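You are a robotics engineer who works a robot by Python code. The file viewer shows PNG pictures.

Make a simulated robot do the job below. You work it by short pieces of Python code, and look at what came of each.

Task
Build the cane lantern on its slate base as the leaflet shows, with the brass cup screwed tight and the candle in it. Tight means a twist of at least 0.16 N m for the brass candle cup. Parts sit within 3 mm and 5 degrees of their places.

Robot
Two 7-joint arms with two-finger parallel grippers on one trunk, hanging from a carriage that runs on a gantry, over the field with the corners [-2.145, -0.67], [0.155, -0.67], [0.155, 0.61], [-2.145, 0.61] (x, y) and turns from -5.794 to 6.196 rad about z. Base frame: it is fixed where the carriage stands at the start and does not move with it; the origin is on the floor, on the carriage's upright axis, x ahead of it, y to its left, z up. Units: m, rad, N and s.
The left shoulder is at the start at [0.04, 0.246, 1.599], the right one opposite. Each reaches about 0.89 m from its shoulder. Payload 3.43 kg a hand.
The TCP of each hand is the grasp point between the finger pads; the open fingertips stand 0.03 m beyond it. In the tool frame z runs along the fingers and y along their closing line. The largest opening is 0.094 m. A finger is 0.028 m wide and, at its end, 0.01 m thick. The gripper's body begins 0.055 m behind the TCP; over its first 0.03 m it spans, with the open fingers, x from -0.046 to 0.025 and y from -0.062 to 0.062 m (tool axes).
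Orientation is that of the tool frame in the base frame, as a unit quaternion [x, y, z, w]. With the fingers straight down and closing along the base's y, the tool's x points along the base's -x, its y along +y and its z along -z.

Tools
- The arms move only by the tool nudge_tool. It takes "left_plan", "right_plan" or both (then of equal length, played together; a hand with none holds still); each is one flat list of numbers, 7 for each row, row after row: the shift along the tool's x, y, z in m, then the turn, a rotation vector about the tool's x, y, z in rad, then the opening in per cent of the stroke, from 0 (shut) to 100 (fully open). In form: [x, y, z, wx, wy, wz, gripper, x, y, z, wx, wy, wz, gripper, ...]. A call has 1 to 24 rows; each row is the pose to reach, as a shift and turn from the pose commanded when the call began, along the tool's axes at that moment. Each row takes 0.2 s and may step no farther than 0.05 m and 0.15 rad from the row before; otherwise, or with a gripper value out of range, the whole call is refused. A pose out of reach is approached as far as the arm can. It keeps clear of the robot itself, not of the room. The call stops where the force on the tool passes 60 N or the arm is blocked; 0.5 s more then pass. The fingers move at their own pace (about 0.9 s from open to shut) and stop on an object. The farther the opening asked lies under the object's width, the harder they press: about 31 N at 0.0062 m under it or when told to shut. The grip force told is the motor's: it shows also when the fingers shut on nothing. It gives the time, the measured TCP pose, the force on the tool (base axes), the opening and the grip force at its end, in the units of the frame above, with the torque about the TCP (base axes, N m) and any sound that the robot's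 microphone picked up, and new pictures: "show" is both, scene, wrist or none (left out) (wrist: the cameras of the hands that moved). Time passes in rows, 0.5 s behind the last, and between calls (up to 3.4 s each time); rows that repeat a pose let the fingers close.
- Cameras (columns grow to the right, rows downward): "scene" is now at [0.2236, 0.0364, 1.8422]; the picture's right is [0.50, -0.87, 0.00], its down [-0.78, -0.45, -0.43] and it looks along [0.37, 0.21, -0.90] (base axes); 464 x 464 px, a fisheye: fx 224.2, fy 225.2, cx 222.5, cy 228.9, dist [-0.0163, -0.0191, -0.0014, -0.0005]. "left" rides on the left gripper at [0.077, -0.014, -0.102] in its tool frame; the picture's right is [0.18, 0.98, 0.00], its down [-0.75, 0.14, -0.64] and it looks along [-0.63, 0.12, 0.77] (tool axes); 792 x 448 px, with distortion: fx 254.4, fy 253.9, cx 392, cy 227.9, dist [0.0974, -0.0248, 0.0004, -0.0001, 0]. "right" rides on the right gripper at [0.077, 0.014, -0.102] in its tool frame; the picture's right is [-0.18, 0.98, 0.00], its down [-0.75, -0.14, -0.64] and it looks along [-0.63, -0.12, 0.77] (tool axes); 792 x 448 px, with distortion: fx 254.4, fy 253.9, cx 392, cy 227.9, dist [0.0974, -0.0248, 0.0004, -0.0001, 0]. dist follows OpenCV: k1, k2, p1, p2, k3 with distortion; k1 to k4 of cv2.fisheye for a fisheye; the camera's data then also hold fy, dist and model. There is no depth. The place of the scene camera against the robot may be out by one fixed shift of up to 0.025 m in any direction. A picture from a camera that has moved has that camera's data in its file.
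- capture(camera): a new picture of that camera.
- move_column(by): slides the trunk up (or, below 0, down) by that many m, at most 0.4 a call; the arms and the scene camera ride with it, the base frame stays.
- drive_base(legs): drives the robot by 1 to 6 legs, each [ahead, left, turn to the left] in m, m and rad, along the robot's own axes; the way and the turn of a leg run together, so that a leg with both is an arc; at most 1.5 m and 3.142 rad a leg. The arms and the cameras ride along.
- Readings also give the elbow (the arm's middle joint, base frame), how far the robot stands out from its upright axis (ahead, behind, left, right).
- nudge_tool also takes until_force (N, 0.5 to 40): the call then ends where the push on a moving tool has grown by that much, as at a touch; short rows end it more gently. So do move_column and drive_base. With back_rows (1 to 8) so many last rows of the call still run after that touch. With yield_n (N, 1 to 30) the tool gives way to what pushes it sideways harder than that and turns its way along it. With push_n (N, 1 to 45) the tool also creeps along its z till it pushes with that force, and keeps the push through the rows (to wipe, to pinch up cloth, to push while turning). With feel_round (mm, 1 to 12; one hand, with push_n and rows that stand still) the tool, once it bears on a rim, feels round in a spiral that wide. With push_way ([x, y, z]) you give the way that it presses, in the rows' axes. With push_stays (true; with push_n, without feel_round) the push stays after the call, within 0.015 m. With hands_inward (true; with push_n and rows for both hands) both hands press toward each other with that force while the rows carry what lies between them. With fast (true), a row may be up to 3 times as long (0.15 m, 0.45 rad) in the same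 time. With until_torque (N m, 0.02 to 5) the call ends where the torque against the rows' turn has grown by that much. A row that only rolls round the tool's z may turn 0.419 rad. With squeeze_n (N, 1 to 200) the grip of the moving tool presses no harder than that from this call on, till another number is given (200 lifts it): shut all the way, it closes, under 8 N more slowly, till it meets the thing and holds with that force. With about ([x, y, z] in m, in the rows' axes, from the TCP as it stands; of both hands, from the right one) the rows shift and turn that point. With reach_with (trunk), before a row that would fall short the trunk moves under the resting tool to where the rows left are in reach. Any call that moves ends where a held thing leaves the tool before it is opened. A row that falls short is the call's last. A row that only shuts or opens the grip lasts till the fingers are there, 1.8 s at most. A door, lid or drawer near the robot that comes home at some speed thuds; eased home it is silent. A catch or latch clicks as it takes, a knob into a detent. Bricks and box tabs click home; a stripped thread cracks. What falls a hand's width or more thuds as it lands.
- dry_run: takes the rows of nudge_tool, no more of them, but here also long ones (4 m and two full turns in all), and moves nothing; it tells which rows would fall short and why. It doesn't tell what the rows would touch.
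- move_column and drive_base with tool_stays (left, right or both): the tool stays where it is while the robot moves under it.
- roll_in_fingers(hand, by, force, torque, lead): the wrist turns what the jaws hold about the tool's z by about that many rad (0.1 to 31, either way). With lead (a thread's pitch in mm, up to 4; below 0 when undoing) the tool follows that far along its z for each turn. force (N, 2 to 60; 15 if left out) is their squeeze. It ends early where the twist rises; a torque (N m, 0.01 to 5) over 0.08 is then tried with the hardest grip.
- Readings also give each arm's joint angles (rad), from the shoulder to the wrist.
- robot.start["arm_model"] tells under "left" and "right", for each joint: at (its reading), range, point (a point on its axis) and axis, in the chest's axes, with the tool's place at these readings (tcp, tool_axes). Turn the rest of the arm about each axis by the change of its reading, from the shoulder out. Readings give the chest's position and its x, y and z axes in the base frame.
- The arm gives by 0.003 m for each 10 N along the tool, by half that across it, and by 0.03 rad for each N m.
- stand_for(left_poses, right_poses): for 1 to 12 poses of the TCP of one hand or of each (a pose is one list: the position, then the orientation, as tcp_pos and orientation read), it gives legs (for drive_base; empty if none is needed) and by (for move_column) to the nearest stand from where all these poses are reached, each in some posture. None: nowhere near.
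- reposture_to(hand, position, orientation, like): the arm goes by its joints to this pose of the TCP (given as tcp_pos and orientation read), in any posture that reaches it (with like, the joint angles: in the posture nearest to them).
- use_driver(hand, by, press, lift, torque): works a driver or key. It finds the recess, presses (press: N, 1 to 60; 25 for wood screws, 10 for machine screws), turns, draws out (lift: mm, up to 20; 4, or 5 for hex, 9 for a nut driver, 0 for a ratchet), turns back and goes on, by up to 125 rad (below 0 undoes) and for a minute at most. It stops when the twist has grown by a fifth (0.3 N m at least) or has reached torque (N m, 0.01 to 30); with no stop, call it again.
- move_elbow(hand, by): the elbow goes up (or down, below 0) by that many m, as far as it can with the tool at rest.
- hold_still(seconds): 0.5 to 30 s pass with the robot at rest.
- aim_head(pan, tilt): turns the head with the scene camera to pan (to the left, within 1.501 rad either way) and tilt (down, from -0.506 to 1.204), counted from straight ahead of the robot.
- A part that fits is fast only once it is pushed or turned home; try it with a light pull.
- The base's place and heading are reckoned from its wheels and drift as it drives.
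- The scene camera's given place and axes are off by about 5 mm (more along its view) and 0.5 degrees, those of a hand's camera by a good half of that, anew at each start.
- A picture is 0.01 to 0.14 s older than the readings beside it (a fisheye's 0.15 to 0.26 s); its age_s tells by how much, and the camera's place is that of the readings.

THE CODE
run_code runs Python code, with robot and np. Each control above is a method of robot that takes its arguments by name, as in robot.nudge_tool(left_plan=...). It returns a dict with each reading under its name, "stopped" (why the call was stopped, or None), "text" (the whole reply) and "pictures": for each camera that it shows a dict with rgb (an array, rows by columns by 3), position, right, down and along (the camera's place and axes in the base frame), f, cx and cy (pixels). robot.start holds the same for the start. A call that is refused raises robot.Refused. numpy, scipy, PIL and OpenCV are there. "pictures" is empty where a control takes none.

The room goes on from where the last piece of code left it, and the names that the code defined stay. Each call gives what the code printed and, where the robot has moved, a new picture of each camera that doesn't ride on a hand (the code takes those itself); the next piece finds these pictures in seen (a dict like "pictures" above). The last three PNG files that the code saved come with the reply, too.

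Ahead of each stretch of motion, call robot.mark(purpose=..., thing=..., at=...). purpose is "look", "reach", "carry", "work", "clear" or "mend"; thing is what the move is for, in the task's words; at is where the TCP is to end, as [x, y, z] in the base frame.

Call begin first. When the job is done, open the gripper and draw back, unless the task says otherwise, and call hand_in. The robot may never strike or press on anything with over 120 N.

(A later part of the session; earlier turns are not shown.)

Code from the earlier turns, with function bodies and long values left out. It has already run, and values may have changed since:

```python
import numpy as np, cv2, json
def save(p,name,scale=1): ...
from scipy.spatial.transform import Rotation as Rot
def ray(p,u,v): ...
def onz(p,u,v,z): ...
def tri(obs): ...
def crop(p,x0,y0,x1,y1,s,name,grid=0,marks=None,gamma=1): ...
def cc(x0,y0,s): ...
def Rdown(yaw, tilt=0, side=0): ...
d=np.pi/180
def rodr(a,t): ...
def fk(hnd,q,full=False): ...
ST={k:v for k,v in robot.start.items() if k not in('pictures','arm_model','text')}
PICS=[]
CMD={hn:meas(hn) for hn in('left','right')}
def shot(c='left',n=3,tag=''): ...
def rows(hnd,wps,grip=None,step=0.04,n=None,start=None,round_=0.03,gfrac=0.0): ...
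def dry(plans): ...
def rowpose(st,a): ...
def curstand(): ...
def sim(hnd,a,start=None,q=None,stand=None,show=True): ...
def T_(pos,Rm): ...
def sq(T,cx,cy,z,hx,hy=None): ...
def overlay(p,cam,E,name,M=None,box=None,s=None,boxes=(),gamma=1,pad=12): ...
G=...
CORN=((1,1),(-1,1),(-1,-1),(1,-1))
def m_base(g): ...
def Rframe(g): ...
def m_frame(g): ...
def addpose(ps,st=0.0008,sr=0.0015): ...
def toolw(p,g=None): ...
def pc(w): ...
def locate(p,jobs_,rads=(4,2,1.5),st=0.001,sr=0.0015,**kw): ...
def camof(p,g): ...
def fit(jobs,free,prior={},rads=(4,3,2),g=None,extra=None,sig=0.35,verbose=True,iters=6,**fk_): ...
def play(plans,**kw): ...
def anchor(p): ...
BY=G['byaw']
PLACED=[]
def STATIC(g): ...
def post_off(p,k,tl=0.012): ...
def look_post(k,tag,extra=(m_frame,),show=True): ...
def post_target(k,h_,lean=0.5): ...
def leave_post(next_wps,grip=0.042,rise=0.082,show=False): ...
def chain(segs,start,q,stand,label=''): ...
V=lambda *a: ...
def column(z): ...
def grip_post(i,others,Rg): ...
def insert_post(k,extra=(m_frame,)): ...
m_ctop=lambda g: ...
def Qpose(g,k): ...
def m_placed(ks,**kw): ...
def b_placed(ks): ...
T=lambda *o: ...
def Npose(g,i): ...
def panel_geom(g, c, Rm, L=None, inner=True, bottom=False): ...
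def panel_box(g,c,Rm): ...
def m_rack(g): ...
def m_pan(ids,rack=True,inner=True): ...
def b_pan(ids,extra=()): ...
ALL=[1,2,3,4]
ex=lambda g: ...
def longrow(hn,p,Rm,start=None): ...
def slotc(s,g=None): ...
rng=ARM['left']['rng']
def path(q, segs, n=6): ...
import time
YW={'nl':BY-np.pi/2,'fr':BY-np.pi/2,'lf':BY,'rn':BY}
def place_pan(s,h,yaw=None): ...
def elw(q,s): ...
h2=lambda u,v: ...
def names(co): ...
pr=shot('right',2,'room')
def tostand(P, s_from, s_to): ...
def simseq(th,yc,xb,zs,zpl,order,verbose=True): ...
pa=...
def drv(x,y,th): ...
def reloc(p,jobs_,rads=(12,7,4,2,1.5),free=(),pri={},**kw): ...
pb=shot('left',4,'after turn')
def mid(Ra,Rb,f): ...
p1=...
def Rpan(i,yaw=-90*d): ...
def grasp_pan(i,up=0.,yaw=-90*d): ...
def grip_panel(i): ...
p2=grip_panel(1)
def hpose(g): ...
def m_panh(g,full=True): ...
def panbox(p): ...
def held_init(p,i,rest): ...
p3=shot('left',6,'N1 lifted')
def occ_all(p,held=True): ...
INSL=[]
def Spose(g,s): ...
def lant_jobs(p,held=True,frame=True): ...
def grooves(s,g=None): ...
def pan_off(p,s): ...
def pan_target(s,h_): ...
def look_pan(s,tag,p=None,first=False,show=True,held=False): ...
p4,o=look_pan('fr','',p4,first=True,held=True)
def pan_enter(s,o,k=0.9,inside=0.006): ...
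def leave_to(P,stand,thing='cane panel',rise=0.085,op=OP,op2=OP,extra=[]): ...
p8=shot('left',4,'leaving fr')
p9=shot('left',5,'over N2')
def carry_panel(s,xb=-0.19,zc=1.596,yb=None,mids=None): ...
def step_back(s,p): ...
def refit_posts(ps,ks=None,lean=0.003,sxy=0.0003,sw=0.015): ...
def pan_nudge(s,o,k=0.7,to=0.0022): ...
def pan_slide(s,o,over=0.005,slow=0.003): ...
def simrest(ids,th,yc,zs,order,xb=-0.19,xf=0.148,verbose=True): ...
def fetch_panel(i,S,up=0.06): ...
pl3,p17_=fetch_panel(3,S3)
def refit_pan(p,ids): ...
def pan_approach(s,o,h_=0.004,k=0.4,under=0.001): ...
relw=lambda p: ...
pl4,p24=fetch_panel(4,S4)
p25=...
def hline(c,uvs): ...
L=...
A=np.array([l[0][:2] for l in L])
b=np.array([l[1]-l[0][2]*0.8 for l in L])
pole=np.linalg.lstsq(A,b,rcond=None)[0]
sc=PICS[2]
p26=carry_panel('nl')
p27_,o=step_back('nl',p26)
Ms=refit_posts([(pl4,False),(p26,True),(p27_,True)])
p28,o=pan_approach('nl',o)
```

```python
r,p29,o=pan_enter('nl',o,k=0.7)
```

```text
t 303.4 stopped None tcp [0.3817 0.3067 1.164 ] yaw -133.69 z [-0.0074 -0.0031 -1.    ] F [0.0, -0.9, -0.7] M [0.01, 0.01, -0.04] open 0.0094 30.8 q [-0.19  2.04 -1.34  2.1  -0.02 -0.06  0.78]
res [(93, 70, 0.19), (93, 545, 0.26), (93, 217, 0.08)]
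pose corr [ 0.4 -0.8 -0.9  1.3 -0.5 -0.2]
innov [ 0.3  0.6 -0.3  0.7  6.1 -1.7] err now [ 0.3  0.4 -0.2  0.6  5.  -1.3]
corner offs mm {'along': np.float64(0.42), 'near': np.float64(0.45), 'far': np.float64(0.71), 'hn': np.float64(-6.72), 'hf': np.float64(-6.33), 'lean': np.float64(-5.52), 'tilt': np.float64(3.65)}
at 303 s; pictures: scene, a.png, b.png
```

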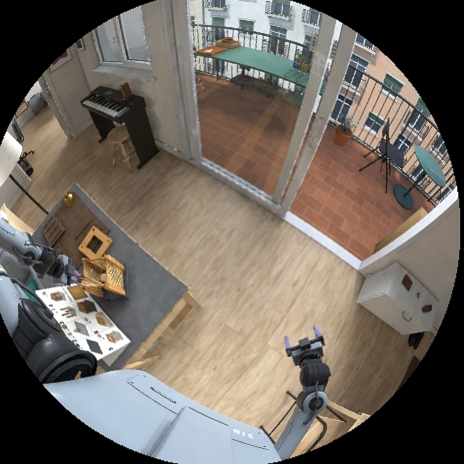

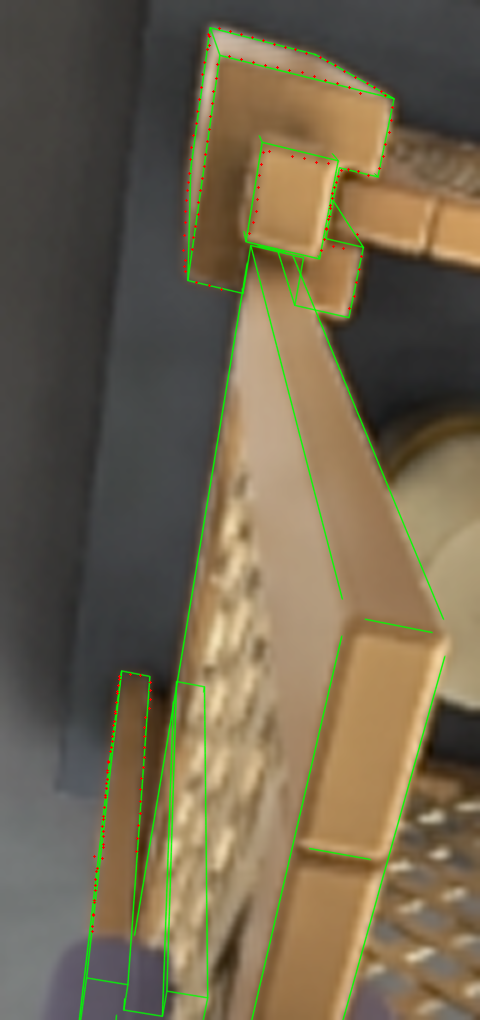

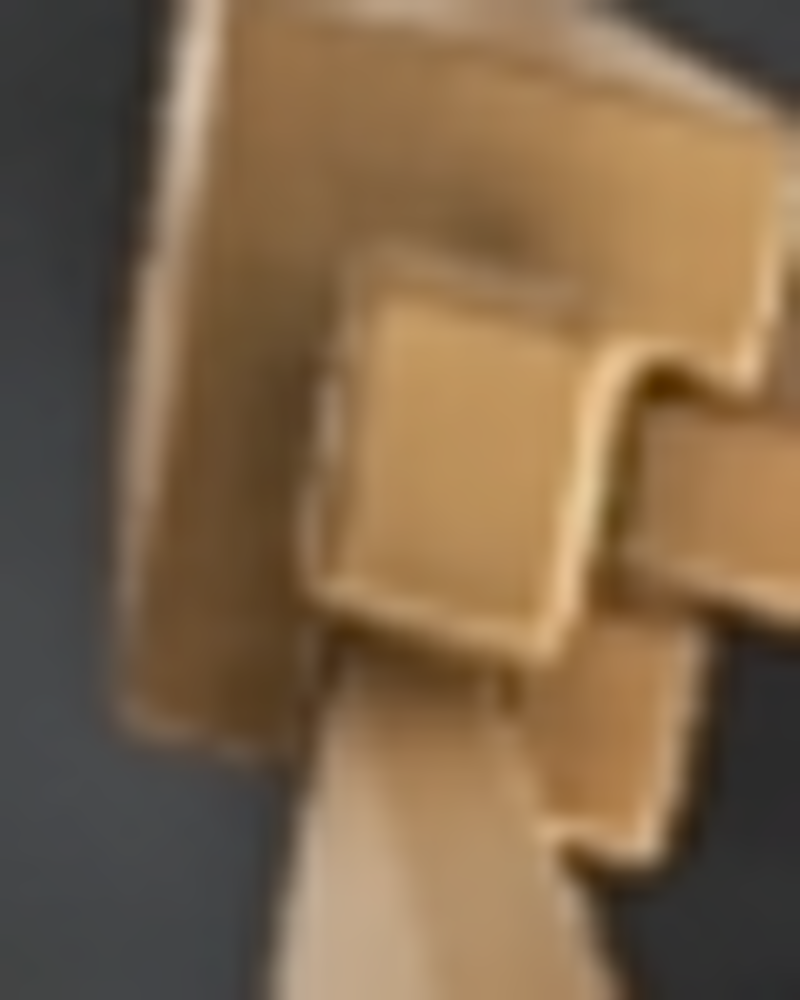

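```python
r,p30,o=pan_slide('nl',o)
```

```text
every row is in reach
stopped in row 23 (left hand): the force on the tool changed by as much as was asked; the commanded pose now lies on the row's line, as far along as the tool got
t 311.6 stopped stopped in row 23 (left hand): the force on the tool changed by as much as was asked; the commanded pose now lies on the row's line, as far along as the tool got tcp [0.3829 0.3053 1.0011] yaw -133.69 z [-0.0063 -0.0005 -1.    ] F [0.1, 0.3, 0.2] M [0.0, 0.01, 0.04] open 0.0094 30.9 q [-0.19  1.53 -1.25  1.66 -0.13 -0.13  0.68]
res [(94, 58, 0.37), (94, 487, 0.3), (94, 97, 0.18)]
pose corr [-0.1  0.6  0.5  3.3 -1.5  2.3]
innov [ 0.3 -0.4 -0.1  3.4  2.8 -0.7] err now [ 0.3 -0.4 -0.   2.9  2.4 -0.6]
corner offs mm {'along': np.float64(-0.09), 'near': np.float64(-0.09), 'far': np.float64(0.1), 'hn': np.float64(-169.33), 'hf': np.float64(-169.32), 'lean': np.float64(-5.82), 'tilt': np.float64(0.09)}
bottom above base mm 0.6992372325836937
at 312 s; pictures: scene, c.png
```

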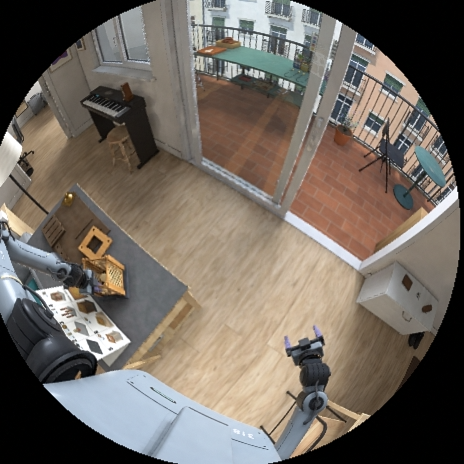

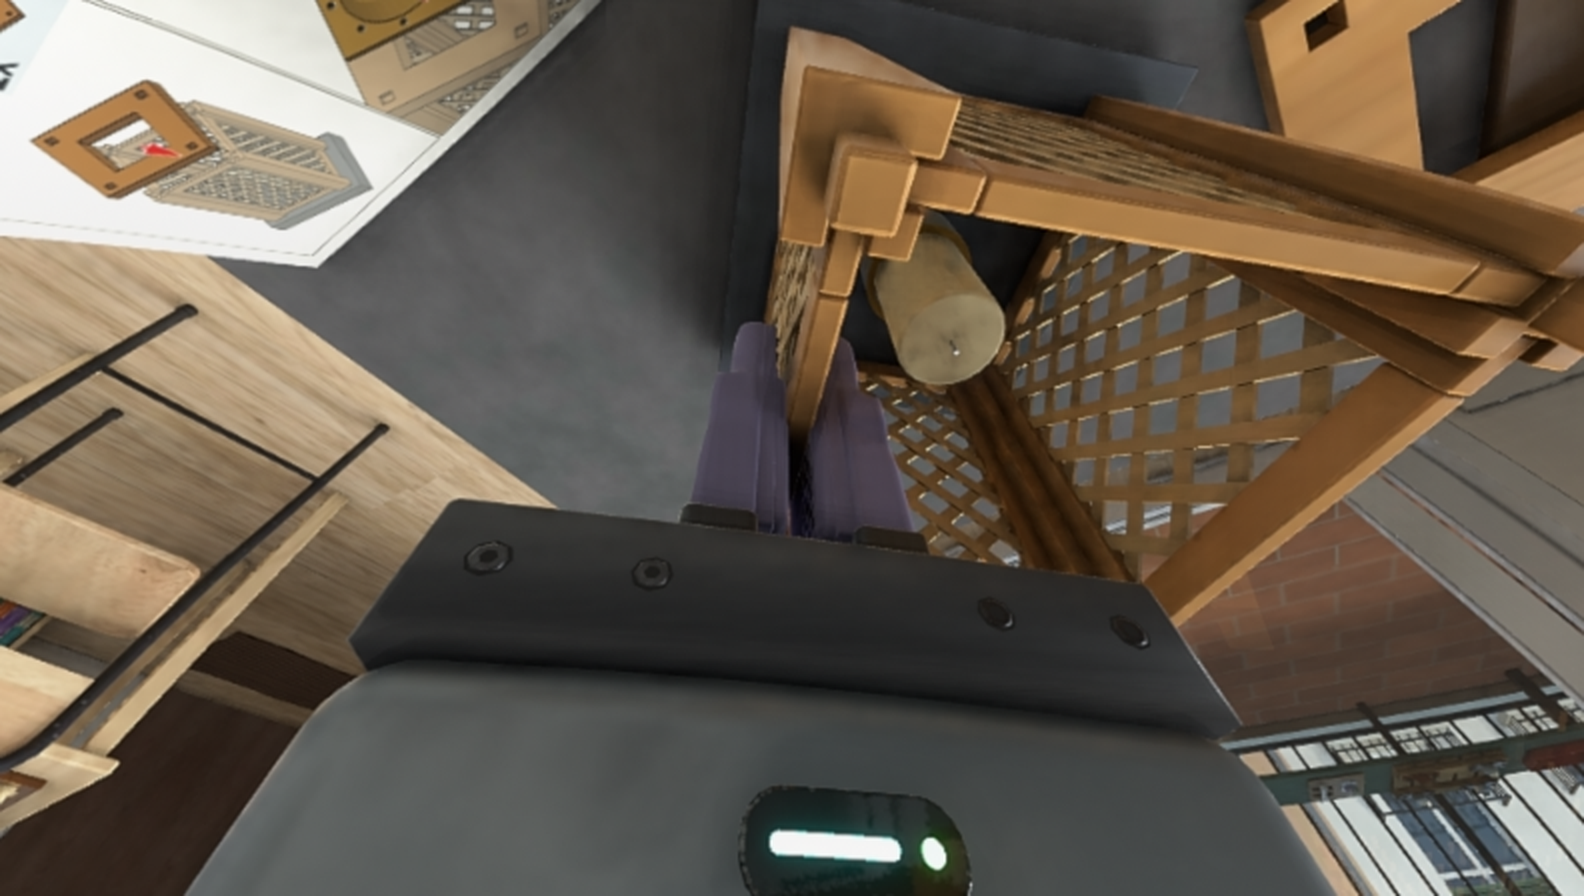

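```python
INSL.append('nl')
crop(p2,0,130,290,300,4,'a.png',gamma=0.8); crop(PICS[35],430,0,792,200,4,'b.png',gamma=0.7); crop(pr,510,155,670,250,8,'c.png',gamma=0.7)
```

```text
at 312 s; pictures: a.png, b.png, c.png
```

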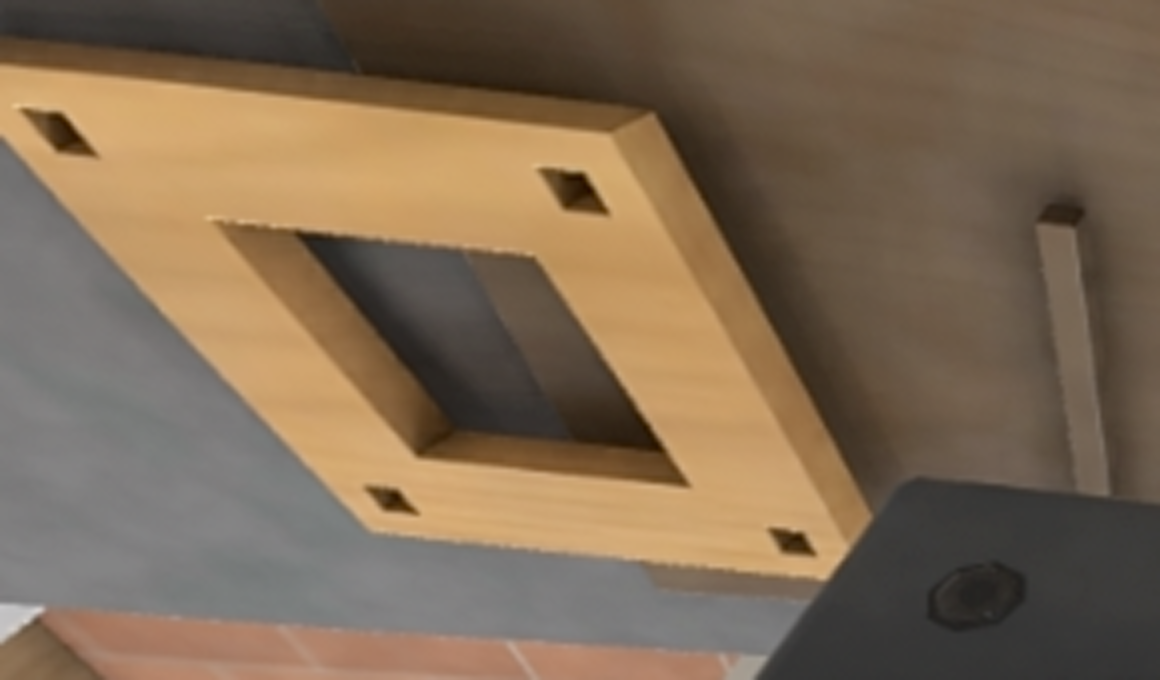

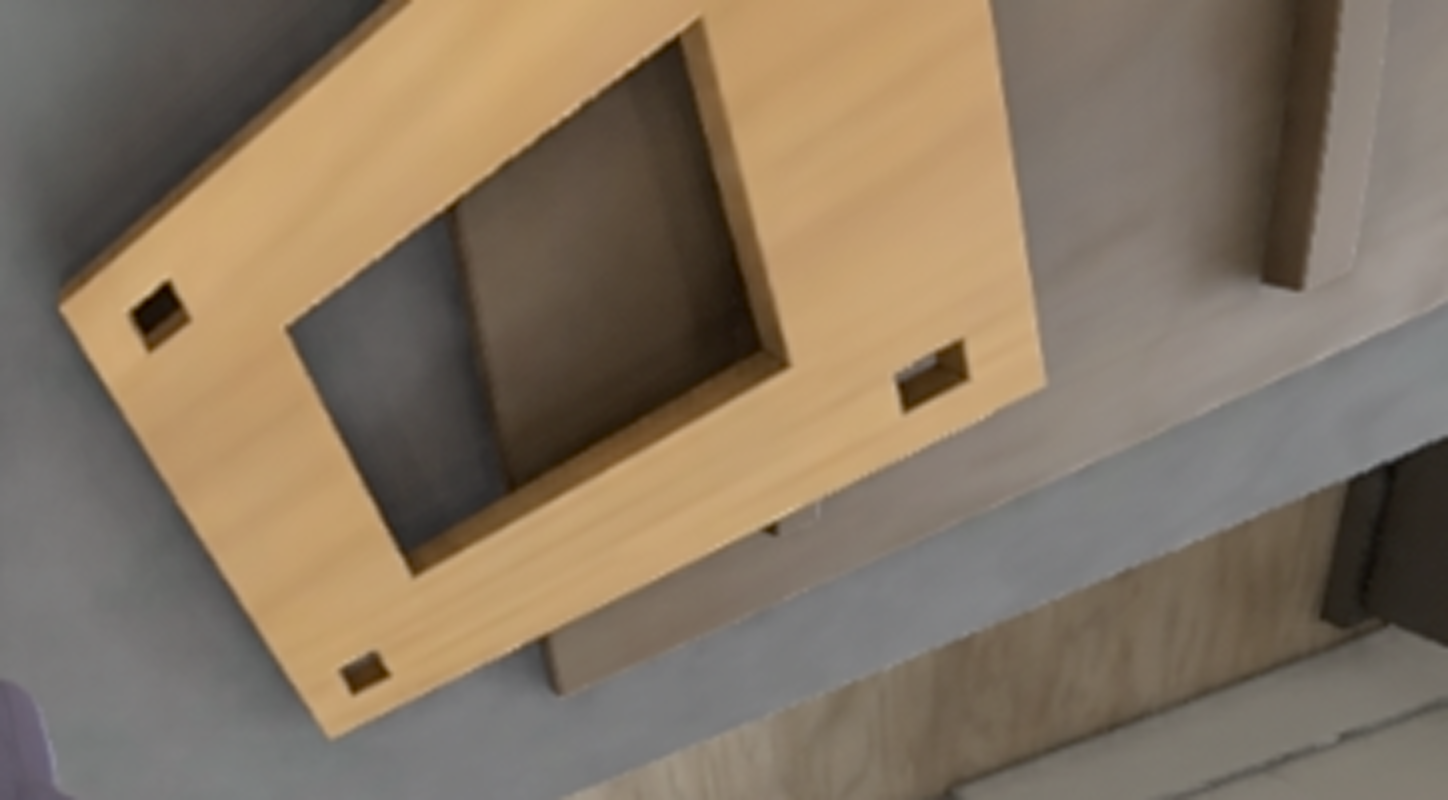

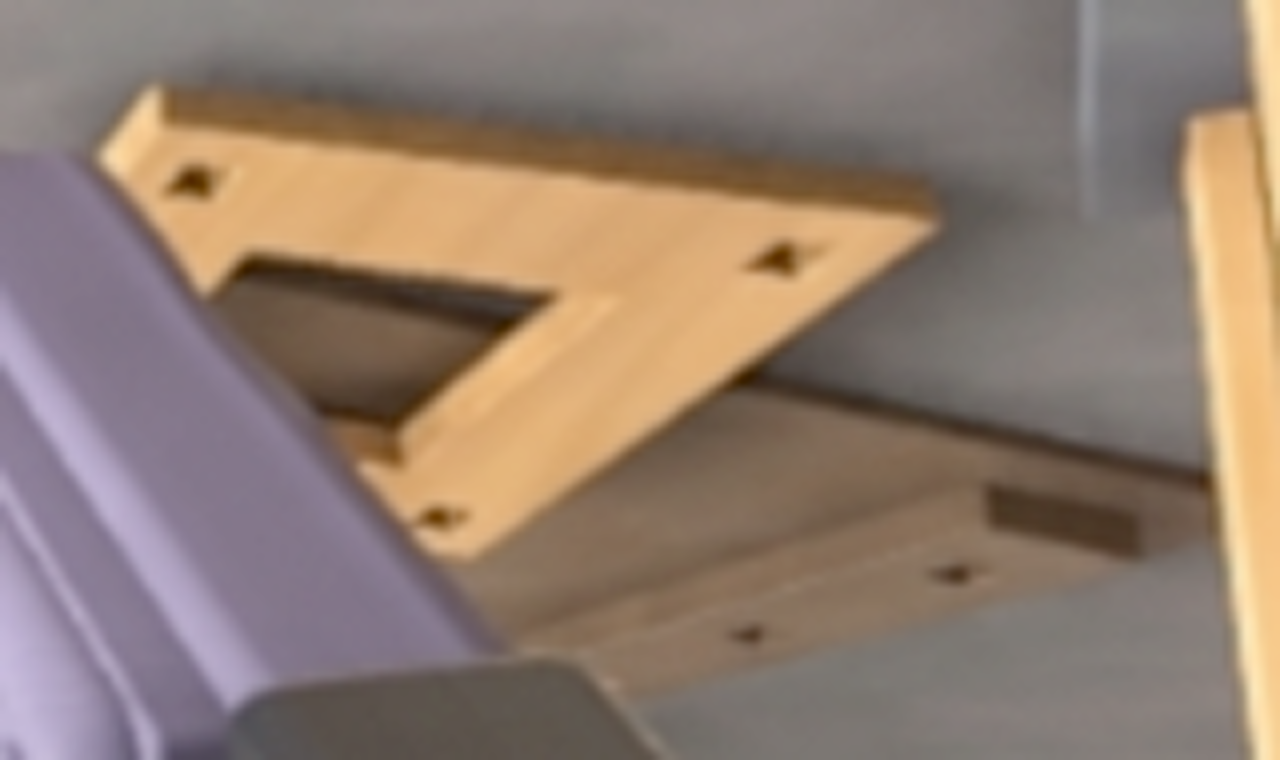

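```python
def frame_geom(g,c,Rm,bottom=True,holes=True):
    T=T_(c,Rm); E=[]
    for z_ in ((0,-g['ft']) if bottom else (0,)):
        E+=sq(T,0,0,z_,g['fh'])+sq(T,0,0,z_,g['fi'])
        if holes and z_==0:
            for a,b in CORN: E+=sq(T,a*g['hs'],b*g['hs'],z_,g['fw'])
    return E
def frame_boxes(g,c,Rm,m=0.):
    w=(g['fh']-g['fi'])/2; r_=(g['fh']+g['fi'])/2; t=g['ft']/2
    return [(c+Rm@[sx*r_,0,-t],Rm,[w+m,g['fh']+m,t+m]) for sx in(-1,1)]+[(c+Rm@[0,sy*r_,-t],Rm,[g['fh']+m,w+m,t+m]) for sy in(-1,1)]
Fp=lambda g:(np.array([g['fx'],g['fy'],g['fz']]),Rframe(g))
G['ft']=0.012
mf=lambda g:frame_geom(g,*Fp(g)); bf=lambda g:frame_boxes(g,*Fp(g))
ps=[p1,p2,p9,PICS[35],PICS[48],PICS[55]]
Ms,sd=fit([(p,mf,bf) for p in ps],['ft','fh','fi','fw','hs'][:4],{'ft':0.002,'fh':0.0003,'fi':0.0003,'fw':0.0003},rads=(2,1.5,1.2),thr=3)
overlay(p2,camof(p2,G),mf(G),'a.png',Ms[1],boxes=bf(G),gamma=0.8)
c2,c35,c48,c1=[camof(p,G) for p in(p2,PICS[35],PICS[48],p1)]; A_=cc(0,130,4); B_=cc(430,0,4)
print('rail2 +y end top',tri([(c2,*A_(1036,224)),(c1,*h2(559,310)),(c48,*h2(1031,114))]))
print('rail2 -y end top',tri([(c35,*B_(1302,290)),(c1,*h2(575,486))]), onz(c35,*B_(1355,272),0.838), onz(c35,*B_(1264,281),0.828))
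print('rail1 -y end top',onz(c35,*B_(779,535),0.838),onz(c35,*B_(820,515),0.838))
print('tray corner',tri([(c35,*B_(560,694)),(c1,*h2(384,487)),(c48,*h2(1153,397))]))
crop(pl3,350,60,610,270,5,'b.png',gamma=0.7)
```

```text
ft=0.0123(0.0000) fh=0.0779(0.0000) fi=0.0400(0.0000) fw=0.0056(0.0000)
res [(63, 489, 0.1), (64, 469, 0.12), (71, 499, 0.09), (35, 289, 0.49), (48, 349, 0.1), (55, 463, 0.1)]
rail2 +y end top (array([0.8125, 0.2797, 0.8562]), [1.8, 1.3, 1.7])
rail2 -y end top (array([0.8036, 0.115 , 0.8406]), [1.4, 1.4]) [0.8168 0.1093 0.838 ] [0.8079 0.1105 0.828 ]
rail1 -y end top [0.7069 0.1112 0.838 ] [0.7157 0.1115 0.838 ]
tray corner (array([0.6566, 0.0838, 0.8289]), [0.4, 1.5, 1.7])
at 312 s; pictures: a.png, b.png
```

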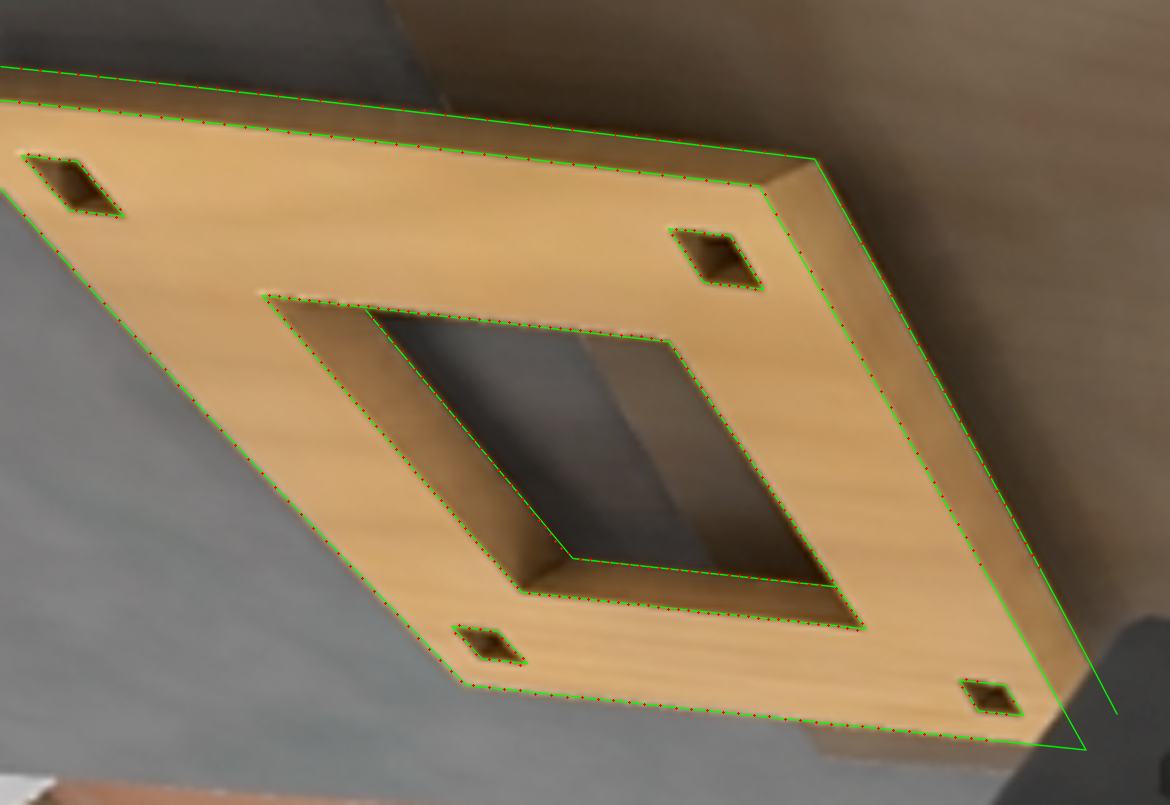

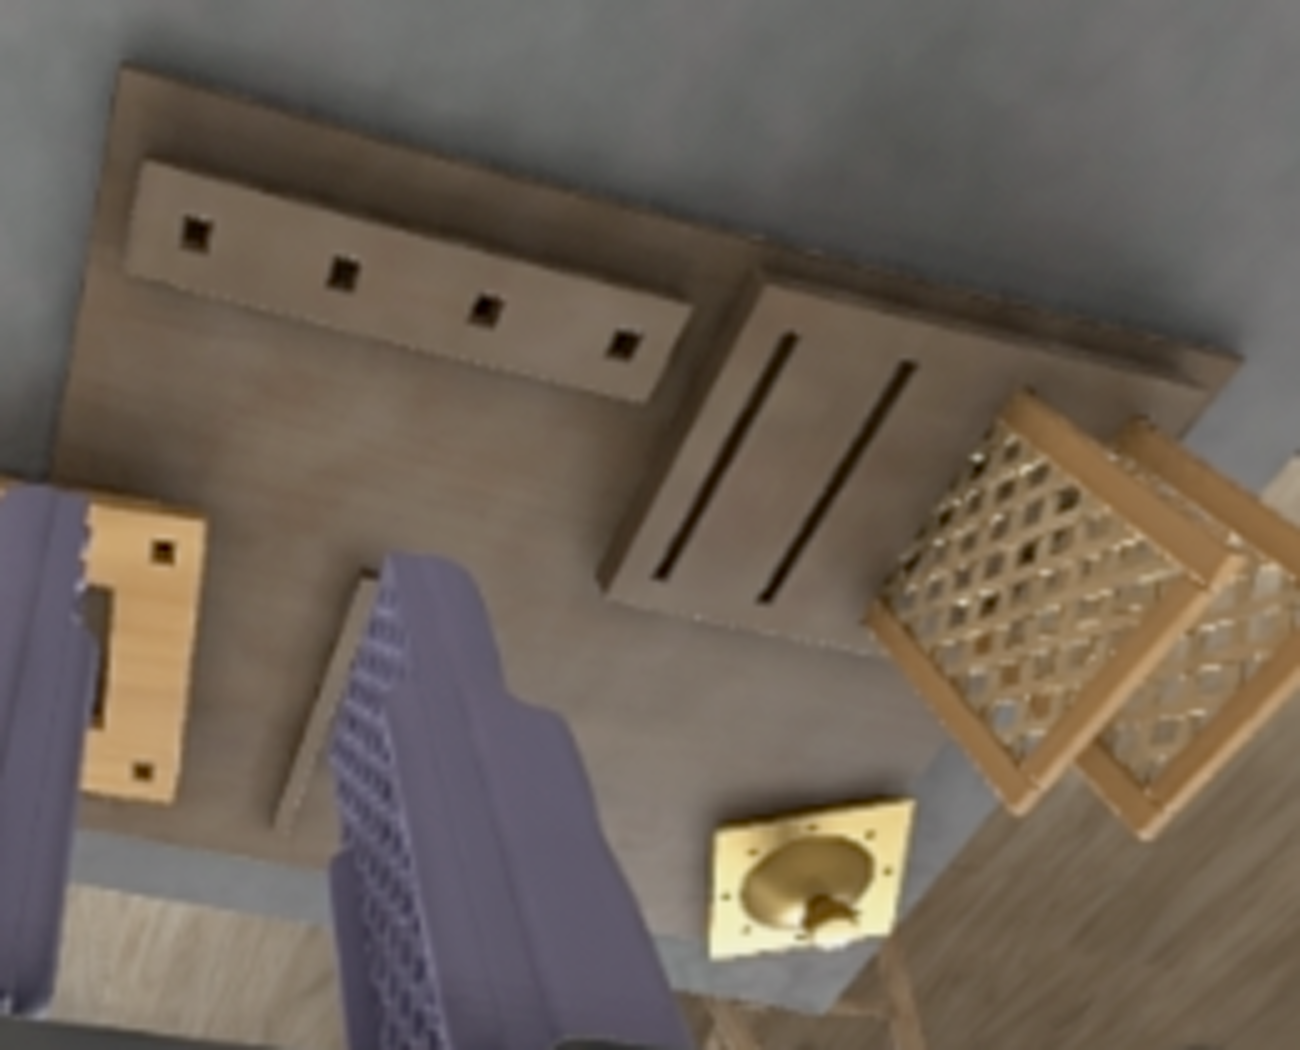

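```python
cp8=camof(p8,G); cl4=camof(pl4,G); cl3=camof(pl3,G)
for nm,uv,z_ in(('tray -x+y',(825,36),0.828),('tray +x+y',(1452,180),0.828),('prack',(841,92),0.842),('prack',(1145,158),0.842),('prack',(1110,220),0.842),('prack',(825,163),0.842),('rail2',(940,326),0.838),('rail2',(949,328),0.838),('table',(181,410),0.822),('table',(1155,538),0.822)):
    print(nm,onz(cp8,*h2(*uv),z_).round(4))
print('leaf corner',tri([(cp8,*h2(708,70)),(cl3,*h2(664,161)),(camof(p3,G),*h2(388,91))]))
print('leaf corner2',tri([(camof(pa,G),*h2(437,304)),(camof(p4,G),*h2(317,139)),(camof(pb,G),*h2(547,463))]))
print('table corner',tri([(cp8,*h2(181,410)),(camof(p4,G),*h2(632,467)),(cl4,*h2(236,285))]))
print('table corner2',tri([(cp8,*h2(1155,538)),(camof(p3,G),*h2(1366,64)),(cl4,*h2(1028,409))]))
print('slot',[onz(camof(p25,G),*h2(*uv),0.8489).round(4) for uv in((502,14),(526,18),(548,329),(563,329))])
```

```text
tray -x+y [0.6558 0.4394 0.828 ]
tray +x+y [1.13   0.4393 0.828 ]
prack [0.6719 0.4154 0.842 ]
prack [0.893  0.4163 0.842 ]
prack [0.8944 0.376  0.842 ]
prack [0.6716 0.375  0.842 ]
rail2 [0.8046 0.2716 0.838 ]
rail2 [0.8133 0.2712 0.838 ]
table [0.12   0.0345 0.822 ]
table [1.1903 0.0369 0.822 ]
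leaf corner (array([0.5828, 0.4074, 0.825 ]), [0.7, 0.5, 0.4])
leaf corner2 (array([0.1682, 0.4141, 0.8296]), [1.2, 1.3, 0.8])
table corner (array([0.124 , 0.0366, 0.8248]), [0.9, 1.1, 0.4])
table corner2 (array([1.1904, 0.0362, 0.8214]), [0.6, 3.1, 3.0])
slot [array([0.982 , 0.4158, 0.8489]), array([0.9895, 0.4164, 0.8489]), array([0.9828, 0.303 , 0.8489]), array([0.9896, 0.3044, 0.8489])]
at 312 s; pictures: none, as the robot has not moved
```

```python
G.update(Tx0=0.6558,Tx1=1.13,Ty0=0.084,Ty1=0.4394,Tz=0.828,Tw=0.,Qx0=0.672,Qx1=0.894,Qy0=0.375,Qy1=0.416,Qz=0.842,Qh=0.0054,Qc=0.6947,Qp=0.0596,Qy=0.3945,
  Ax0=0.8046,Ax1=0.8133,Ay0=0.112,Ay1=0.2714,Az=0.838,Ux0=0.121,Ux1=1.19,Uy0=0.0355,Uz=0.822,Uw=0.,Vx0=0.168,Vx1=0.583,Vy0=0.412,Vy1=0.408,Vz=0.826,Sx=0.934,Sp=0.052,Sw=0.0036,Sy0=0.3035,Sy1=0.416)
def rect(x0,x1,y0,y1,z_,w=0.,c=(0.89,0.26)):
    V_=np.array([[x0,y0,z_],[x1,y0,z_],[x1,y1,z_],[x0,y1,z_]]); c=np.array([c[0],c[1],0]); V_=(V_-c)@rodr([0,0,1],w).T+c; return [(V_[i],V_[(i+1)%4]) for i in range(4)]
def m_land(g):
    w=g['Tw']; E=rect(g['Tx0'],g['Tx1'],g['Ty0'],g['Ty1'],g['Tz'],w)+rect(g['Qx0'],g['Qx1'],g['Qy0'],g['Qy1'],g['Qz'],w)+rect(g['Ax0'],g['Ax1'],g['Ay0'],g['Ay1'],g['Az'],w)+m_rack(g)
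    for k in range(4): x=g['Qc']+k*g['Qp']; E+=rect(x-g['Qh'],x+g['Qh'],g['Qy']-g['Qh'],g['Qy']+g['Qh'],g['Qz'],w)
    E+=[rect(g['Ux0'],g['Ux1'],g['Uy0'],0.4,g['Uz'],g['Uw'],(0.6,0.035))[i] for i in(0,1,3)]
    E.append((np.array([g['Vx0'],g['Vy0'],g['Vz']]),np.array([g['Vx1'],g['Vy1'],g['Vz']])))
    return E
def m_ptops(g):
    E=[]
    for s in INSL:
        c,Rm=Spose(g,s); c=c+Rm[:,0]*g.get(s+'n',0.); c[2]=g['bz']+g['Nh']
        for sx in(-1,1): E.append((c+Rm@[sx*g['Nt'],-0.046,0],c+Rm@[sx*g['Nt'],0.046,0]))
    return E
LIDB=(np.array([1.11,0.146,0.85]),np.eye(3),[0.075,0.075,0.035])
def occ_land(p,pans=(),insl=None,frame=True,held=False):
    def f(g):
        B=b_placed(PLACED)(g)+[panel_box(g,*Spose(g,s)) for s in (INSL if insl is None else insl)]+[panel_box(g,*Npose(g,i)) for i in pans]+[LIDB,(np.array([g['bx'],g['by'],g['bz']-0.012]),rodr([0,0,1],BY),[0.087,0.087,0.012])]
        if frame: B+=frame_boxes(g,*Fp(g),m=0.002)
        if held: B+=held(g)
        return B
    return f
def hb(p,c=(0,0,0.07)):
    def f(g): t,Rt=toolw(p,g); return [(t+Rt.apply(c),Rt.as_matrix(),[0.058,0.007,0.088])]
    return f
LP=[(p8,[2,3,4],['fr'],0),(pl3,[3,4],['fr','rn'],0),(pl4,[4],['fr','rn','lf'],0),(p3,[2,3,4],[],1),(p26,[],['fr','rn','lf'],1),(p4,[2,3,4],[],1),(p27_,[],['fr','rn','lf'],1),(pa,ALL,[],0),(p1,ALL,[],0),(p9,[2,3,4],['fr'],0),(p24,[4],['fr','rn','lf'],0)]
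jb=[]
for p,pans,insl,held in LP:
    oc=occ_land(p,pans,insl,True,hb(p) if held else False); oc2=(lambda g,p=p,insl=insl,held=held: b_placed(PLACED)(g)+[panel_box(g,*Spose(g,s)) for s in insl]+(hb(p)(g) if held else []))
    jb+=[(p,m_land,oc),(p,m_frame,oc2),(p,m_base,oc2),(p,m_placed(PLACED,bottom=False,inner=False),oc2)]
free='Tx0 Tx1 Ty0 Ty1 Tz Tw Qx0 Qx1 Qy0 Qy1 Qz Qh Qc Qp Qy Ax0 Ax1 Ay0 Ay1 Az Ux0 Ux1 Uy0 Uz Uw Vy0 Vy1 Vz'.split()
pk,pp=addpose([x[0] for x in LP],0.002,0.003); t_=time.time()
Ms,sd=fit(jb,free+pk,{**{k:0.003 for k in free},**pp},rads=(3,2,1.3),thr=3,iters=4,verbose=False); print(time.time()-t_)
print(' '.join('%s=%.4f(%.1f)'%(k,G[k],sd[k]*1000) for k in free))
for n,i in zip('abc',(0,4,6)): p=LP[i][0]; overlay(p,camof(p,G),m_land(G),n+'.png',Ms[4*i],box=(0,0,792,300),s=2,boxes=jb[4*i][2](G),gamma=0.7)
```

```text
25.063950777053833
Tx0=0.6552(0.1) Tx1=1.1332(0.2) Ty0=0.0827(0.2) Ty1=0.4391(0.1) Tz=0.8274(0.1) Tw=0.0018(0.3) Qx0=0.6697(0.1) Qx1=0.8942(0.1) Qy0=0.3752(0.1) Qy1=0.4154(0.1) Qz=0.8414(0.1) Qh=0.0058(0.0) Qc=0.6945(0.1) Qp=0.0599(0.1) Qy=0.3951(0.1) Ax0=0.8044(0.1) Ax1=0.8142(0.1) Ay0=0.1113(0.5) Ay1=0.2701(0.2) Az=0.8376(0.1) Ux0=0.1173(0.4) Ux1=1.1913(0.3) Uy0=0.0331(0.3) Uz=0.8193(0.4) Uw=0.0001(0.4) Vy0=0.4135(0.1) Vy1=0.4072(0.1) Vz=0.8255(0.4)
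at 312 s; pictures: a.png, b.png, c.png
```

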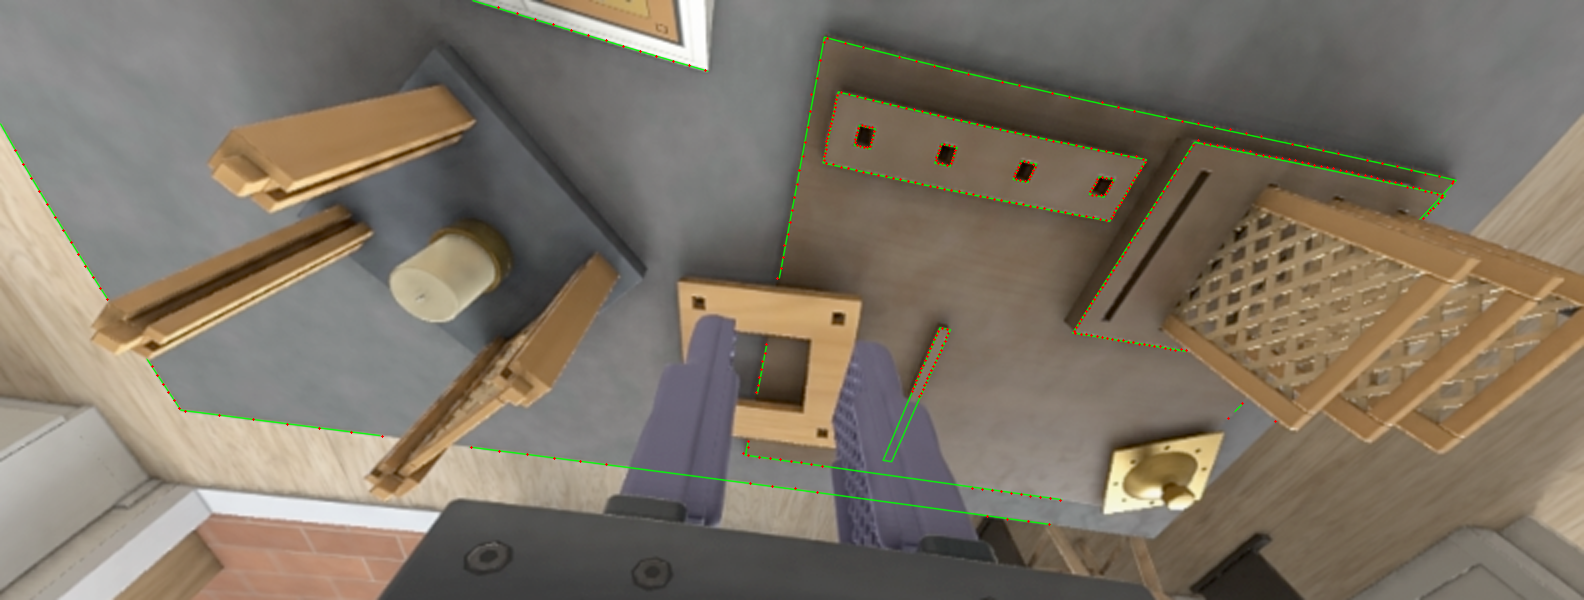

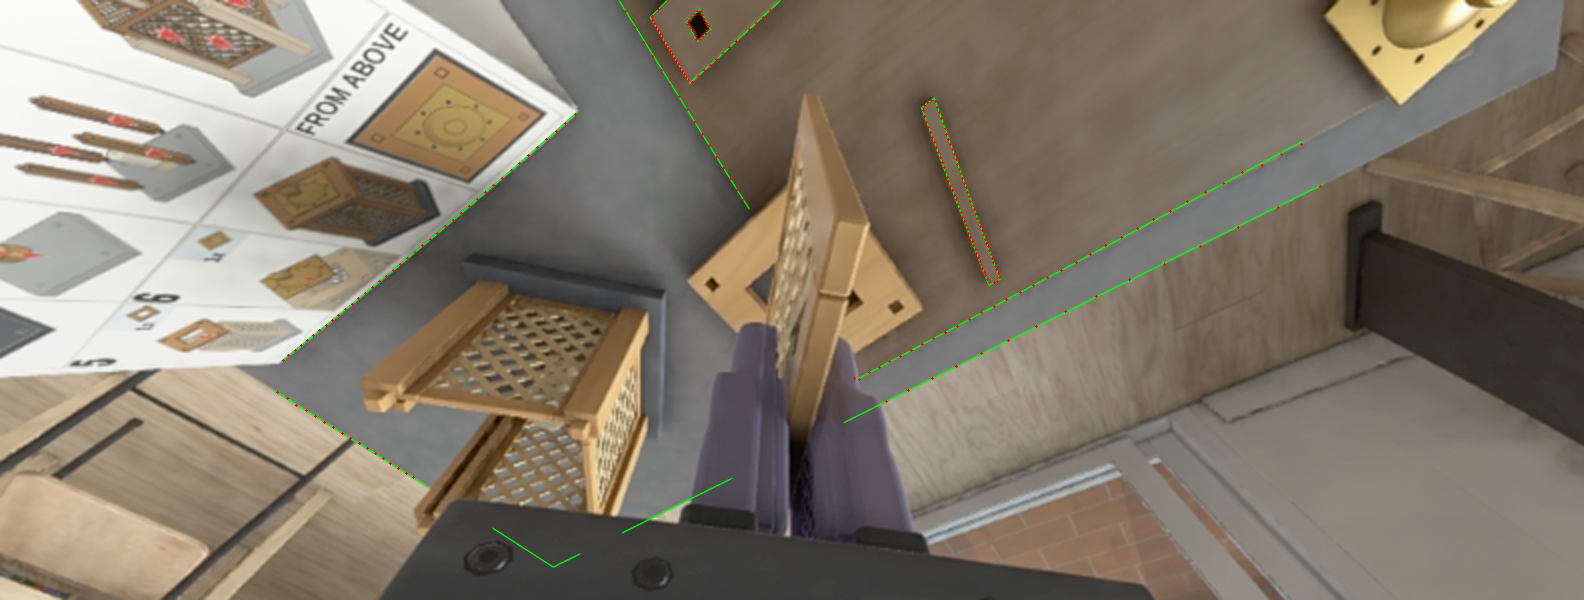

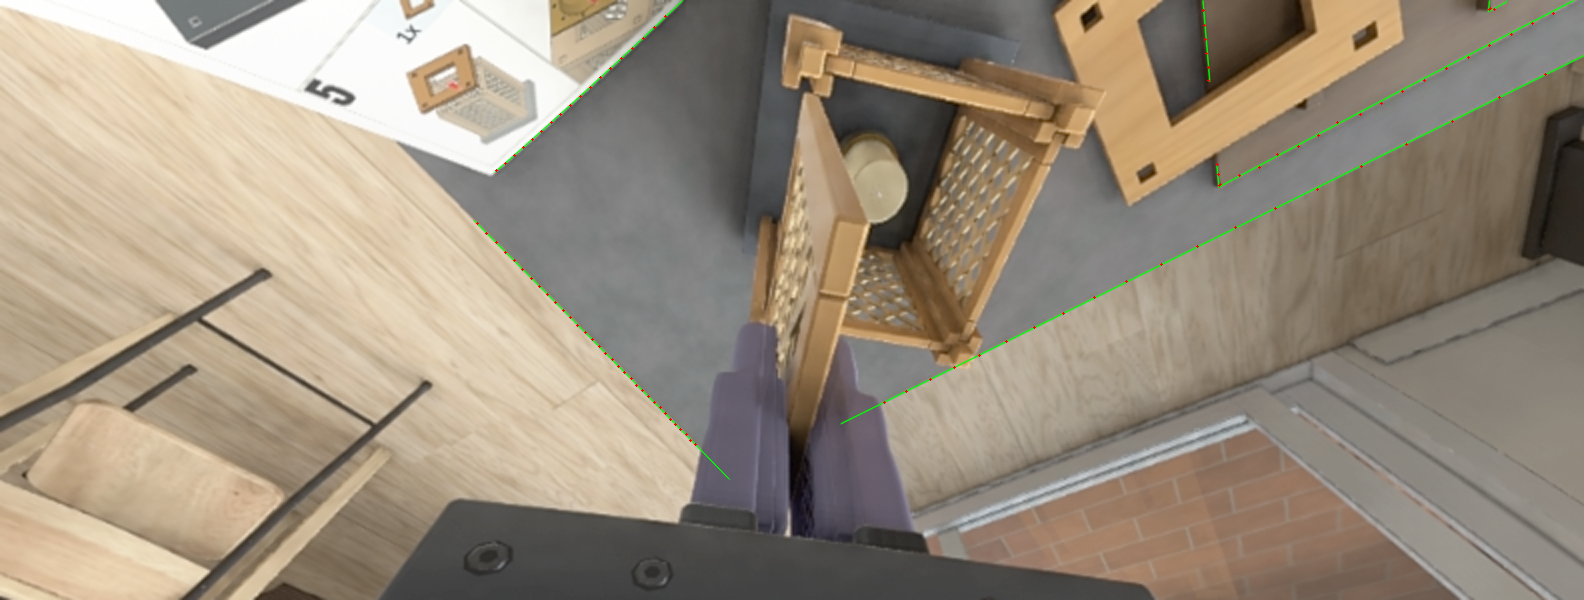

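```python
FT=0.0155   # frame's top face, in tool z
def grasp_frame(up=0.):
    c,Rm=Fp(G); R_=Rot.from_matrix(Rm)*Rdown(-90*d); return c+Rm@[(G['fh']+G['fi'])/2,0,FT+up],R_
def place_frame(yaw,h_):
    R_=Rdown(yaw); return np.array([G['bx'],G['by'],G['bz']+G['pL']+G['ft']+h_])-R_.apply([0,-(G['fh']+G['fi'])/2,FT]),R_
def simframe(xf,yc,th,zc,yaw,verbose=True):
    q=np.array(ST['left_joint angles']); P=CMD['left']; s=curstand(); out=[]
    def mv(wps,lab):
        nonlocal q,P
        a=rows('left',wps,start=P,round_=0.03); Q=sim('left',a,P,q,s,False); q=Q[-1]
        e=max(np.linalg.norm(rodr([0,0,1],s[2])@fk('left',qq)[0]+[s[0],s[1],s[3]]-rowpose(P,r_)[0]) for qq,r_ in zip(Q,a)); P=wps[-1]
        m=np.minimum(Q-rng[:,0],rng[:,1]-Q).min(0)
        if verbose: print('%-8s'%lab,len(a),q.round(2),'mar %.2f J%d'%(m.min(),m.argmin()+1),'err %.4f'%e,'J4min %.2f'%Q[:,3].min(),'dq %.2f'%np.abs(np.diff(Q,axis=0)).max(),P[0].round(3),elw(q,s).round(2))
    mv([(P[0]+[0,0,0.085],P[1])],'rise'); s2=(xf,yc,th,zc); P=tostand(P,s,s2); s=s2
    mv([grasp_frame(0.05)],'hover'); mv([grasp_frame()],'grasp')
    H=place_frame(yaw,0.03); g_=grasp_frame(0.04)
    mv([g_,(np.array([0.66,0.22,1.075]),mid(g_[1],H[1],0.8)),H],'carry'); mv([place_frame(yaw,0)],'down')
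s_=curstand()
for xf in(0.03,0.07):
    for yaw in(YW['fr'],YW['lf']): print('--',xf,yaw/d); simframe(xf,s_[1],s_[2],s_[3],yaw)
```

```text
-- 0.03 -133.34632694249382
rise     4 [-0.21  1.79 -1.28  1.92 -0.07 -0.13  0.75] mar 0.59 J4 err 0.0000 J4min 1.71 dq 0.09 [0.381 0.305 1.085] [0.4  0.33 1.64]
hover    8 [ 0.06  1.13 -1.07  0.99 -0.45 -0.05  1.3 ] mar 0.64 J4 err 0.0000 J4min 0.99 dq 0.18 [0.707 0.207 0.917] [0.58 0.31 1.43]
grasp    3 [ 0.17  0.9  -1.13  0.57 -0.44  0.08  1.17] mar 0.53 J4 err 0.0001 J4min 0.57 dq 0.20 [0.714 0.207 0.868] [0.53 0.28 1.37]
carry    12 [-0.06  1.58 -1.12  2.14 -0.46 -0.51  0.92] mar 0.37 J4 err 0.0002 J4min 0.77 dq 0.27 [0.468 0.224 1.074] [0.62 0.33 1.57]
down     2 [-0.07  1.49 -1.12  2.05 -0.44 -0.52  0.87] mar 0.42 J4 err 0.0000 J4min 2.05 dq 0.05 [0.468 0.224 1.044] [0.61 0.33 1.54]
-- 0.03 -43.346326942493825
rise     4 [-0.21  1.79 -1.28  1.92 -0.07 -0.13  0.75] mar 0.59 J4 err 0.0000 J4min 1.71 dq 0.09 [0.381 0.305 1.085] [0.4  0.33 1.64]
hover    8 [ 0.06  1.13 -1.07  0.99 -0.45 -0.05  1.3 ] mar 0.64 J4 err 0.0000 J4min 0.99 dq 0.18 [0.707 0.207 0.917] [0.58 0.31 1.43]
grasp    3 [ 0.17  0.9  -1.13  0.57 -0.44  0.08  1.17] mar 0.53 J4 err 0.0001 J4min 0.57 dq 0.20 [0.714 0.207 0.868] [0.53 0.28 1.37]
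carry    12 [-0.36  1.66 -1.16  2.18 -0.05 -0.52  2.32] mar 0.34 J4 err 0.0002 J4min 0.77 dq 0.26 [0.466 0.307 1.074] [0.62 0.33 1.59]
down     2 [-0.35  1.56 -1.15  2.09 -0.08 -0.52  2.29] mar 0.38 J4 err 0.0000 J4min 2.09 dq 0.05 [0.466 0.307 1.044] [0.62 0.34 1.56]
-- 0.07 -133.34632694249382
rise     4 [-0.21  1.79 -1.28  1.92 -0.07 -0.13  0.75] mar 0.59 J4 err 0.0000 J4min 1.71 dq 0.09 [0.381 0.305 1.085] [0.4  0.33 1.64]
hover    8 [ 0.01  1.17 -1.08  1.15 -0.42 -0.16  1.38] mar 0.63 J4 err 0.0000 J4min 1.15 dq 0.14 [0.707 0.207 0.917] [0.62 0.32 1.44]
grasp    3 [ 0.09  0.98 -1.11  0.84 -0.4  -0.07  1.27] mar 0.80 J4 err 0.0000 J4min 0.84 dq 0.16 [0.714 0.207 0.868] [0.59 0.3  1.39]
carry    12 [-0.05  1.51 -1.12  2.2  -0.51 -0.63  0.97] mar 0.31 J4 err 0.0001 J4min 0.98 dq 0.22 [0.468 0.224 1.074] [0.65 0.33 1.55]
down     2 [-0.06  1.43 -1.13  2.11 -0.47 -0.63  0.91] mar 0.36 J4 err 0.0000 J4min 2.11 dq 0.05 [0.468 0.224 1.044] [0.65 0.34 1.52]
-- 0.07 -43.346326942493825
rise     4 [-0.21  1.79 -1.28  1.92 -0.07 -0.13  0.75] mar 0.59 J4 err 0.0000 J4min 1.71 dq 0.09 [0.381 0.305 1.085] [0.4  0.33 1.64]
hover    8 [ 0.01  1.17 -1.08  1.15 -0.42 -0.16  1.38] mar 0.63 J4 err 0.0000 J4min 1.15 dq 0.14 [0.707 0.207 0.917] [0.62 0.32 1.44]
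grasp    3 [ 0.09  0.98 -1.11  0.84 -0.4  -0.07  1.27] mar 0.80 J4 err 0.0000 J4min 0.84 dq 0.16 [0.714 0.207 0.868] [0.59 0.3  1.39]
carry    12 [-0.34  1.59 -1.18  2.24 -0.06 -0.65  2.3 ] mar 0.28 J4 err 0.0001 J4min 0.97 dq 0.22 [0.466 0.307 1.074] [0.66 0.34 1.57]
down     2 [-0.33  1.5  -1.18  2.14 -0.08 -0.64  2.27] mar 0.32 J4 err 0.0000 J4min 2.14 dq 0.05 [0.466 0.307 1.044] [0.65 0.35 1.54]
at 312 s; pictures: none, as the robot has not moved
```

```python
OPF=0.056
t,Rt=CMD['left']; robot.mark(purpose='clear',thing='cane panel',at=[float(x) for x in t+[0,0,0.088]])
play({'left':np.array([[0,0,0,0,0,0,pc(OPF)]])})
a=rows('left',[(t+[0,0,0.088],Rt)])
if 'every row' in dry({'left':a})['text']:
    play({'left':a}); p31=shot('left',6,'panels done'); save(p31,'a.png',2)
    Ms=locate(p31,lant_jobs(p31,False)+[(m_land,occ_land(p31))],thr=3,rads=(4,2,1.5),st=0.0015,sr=0.003); anchor(p31)
    robot.mark(purpose='reach',thing='top frame',at=[float(x) for x in grasp_frame()[0]])
    s_=curstand(); drv(0.052,s_[1],s_[2]); p32=shot('left',6,'before frame'); save(p32,'b.png',2)
    Ms=reloc(p32,lant_jobs(p32,False)+[(m_land,occ_land(p32))],thr=3,rads=(6,4,2,1.5)); anchor(p32)
```

```text
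t 312.8 stopped None tcp [0.3832 0.3055 1.0014] yaw -133.69 z [-0.0063 -0.0005 -1.    ] F [-0.2, -0.5, 0.4] M [0.01, 0.0, 0.0] open 0.056 0.1 q [-0.19  1.53 -1.25  1.66 -0.13 -0.13  0.68]
every row is in reach
t 314.0 stopped None tcp [0.3817 0.3072 1.0884] yaw -133.59 z [-0.0018 -0.0008 -1.    ] F [0.4, 0.0, -0.1] M [-0.01, 0.01, 0.02] open 0.056 0.0 q [-0.21  1.8  -1.28  1.93 -0.07 -0.13  0.75]
res [(95, 66, 0.2), (95, 838, 0.33), (95, 204, 0.08), (95, 66, 0.09)]
pose corr [ 1.2 -0.2 -0.9  1.5 -0.1 -0.6]
innov [-0.2  0.5  0.3  1.3 -0.8  0.7] err now [-0.2  0.4  0.2  1.1 -0.7  0.6]
leg [0.0315 0.2388 0.    ]
trunk travel left (down, up): [-0.748, 0.033]
robot x, y, heading: [0.0518, 0.3096, -1.446]
stand [ 0.051   0.3081 -1.4455  1.5947] -82.81955402036135
t 316.0 stopped None tcp [0.6219 0.3031 1.087 ] yaw -133.84 z [-0.0037 -0.0016 -1.    ] F [-0.3, -0.9, -0.1] M [0.0, -0.01, 0.0] open 0.056 0.1 q [-0.21  1.8  -1.28  1.93 -0.07 -0.13  0.75]
cmd-meas [-0.0012 -0.0013  0.0012]
s10x=-0.0012(0.0010) s10y=-0.0022(0.0011) s10t=0.0011(0.0020)
res [(96, 88, 0.22), (96, 238, 0.33), (96, 294, 0.06), (96, 195, 0.15)]
pose corr [-0.  -0.  -1.2  1.1  0.6  0. ]
innov [-0.1  0.1 -0.4  1.5  2.1 -0. ] err now [-0.   0.  -0.1  1.1  1.6 -0. ]
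at 316 s; pictures: scene, a.png, b.png
```

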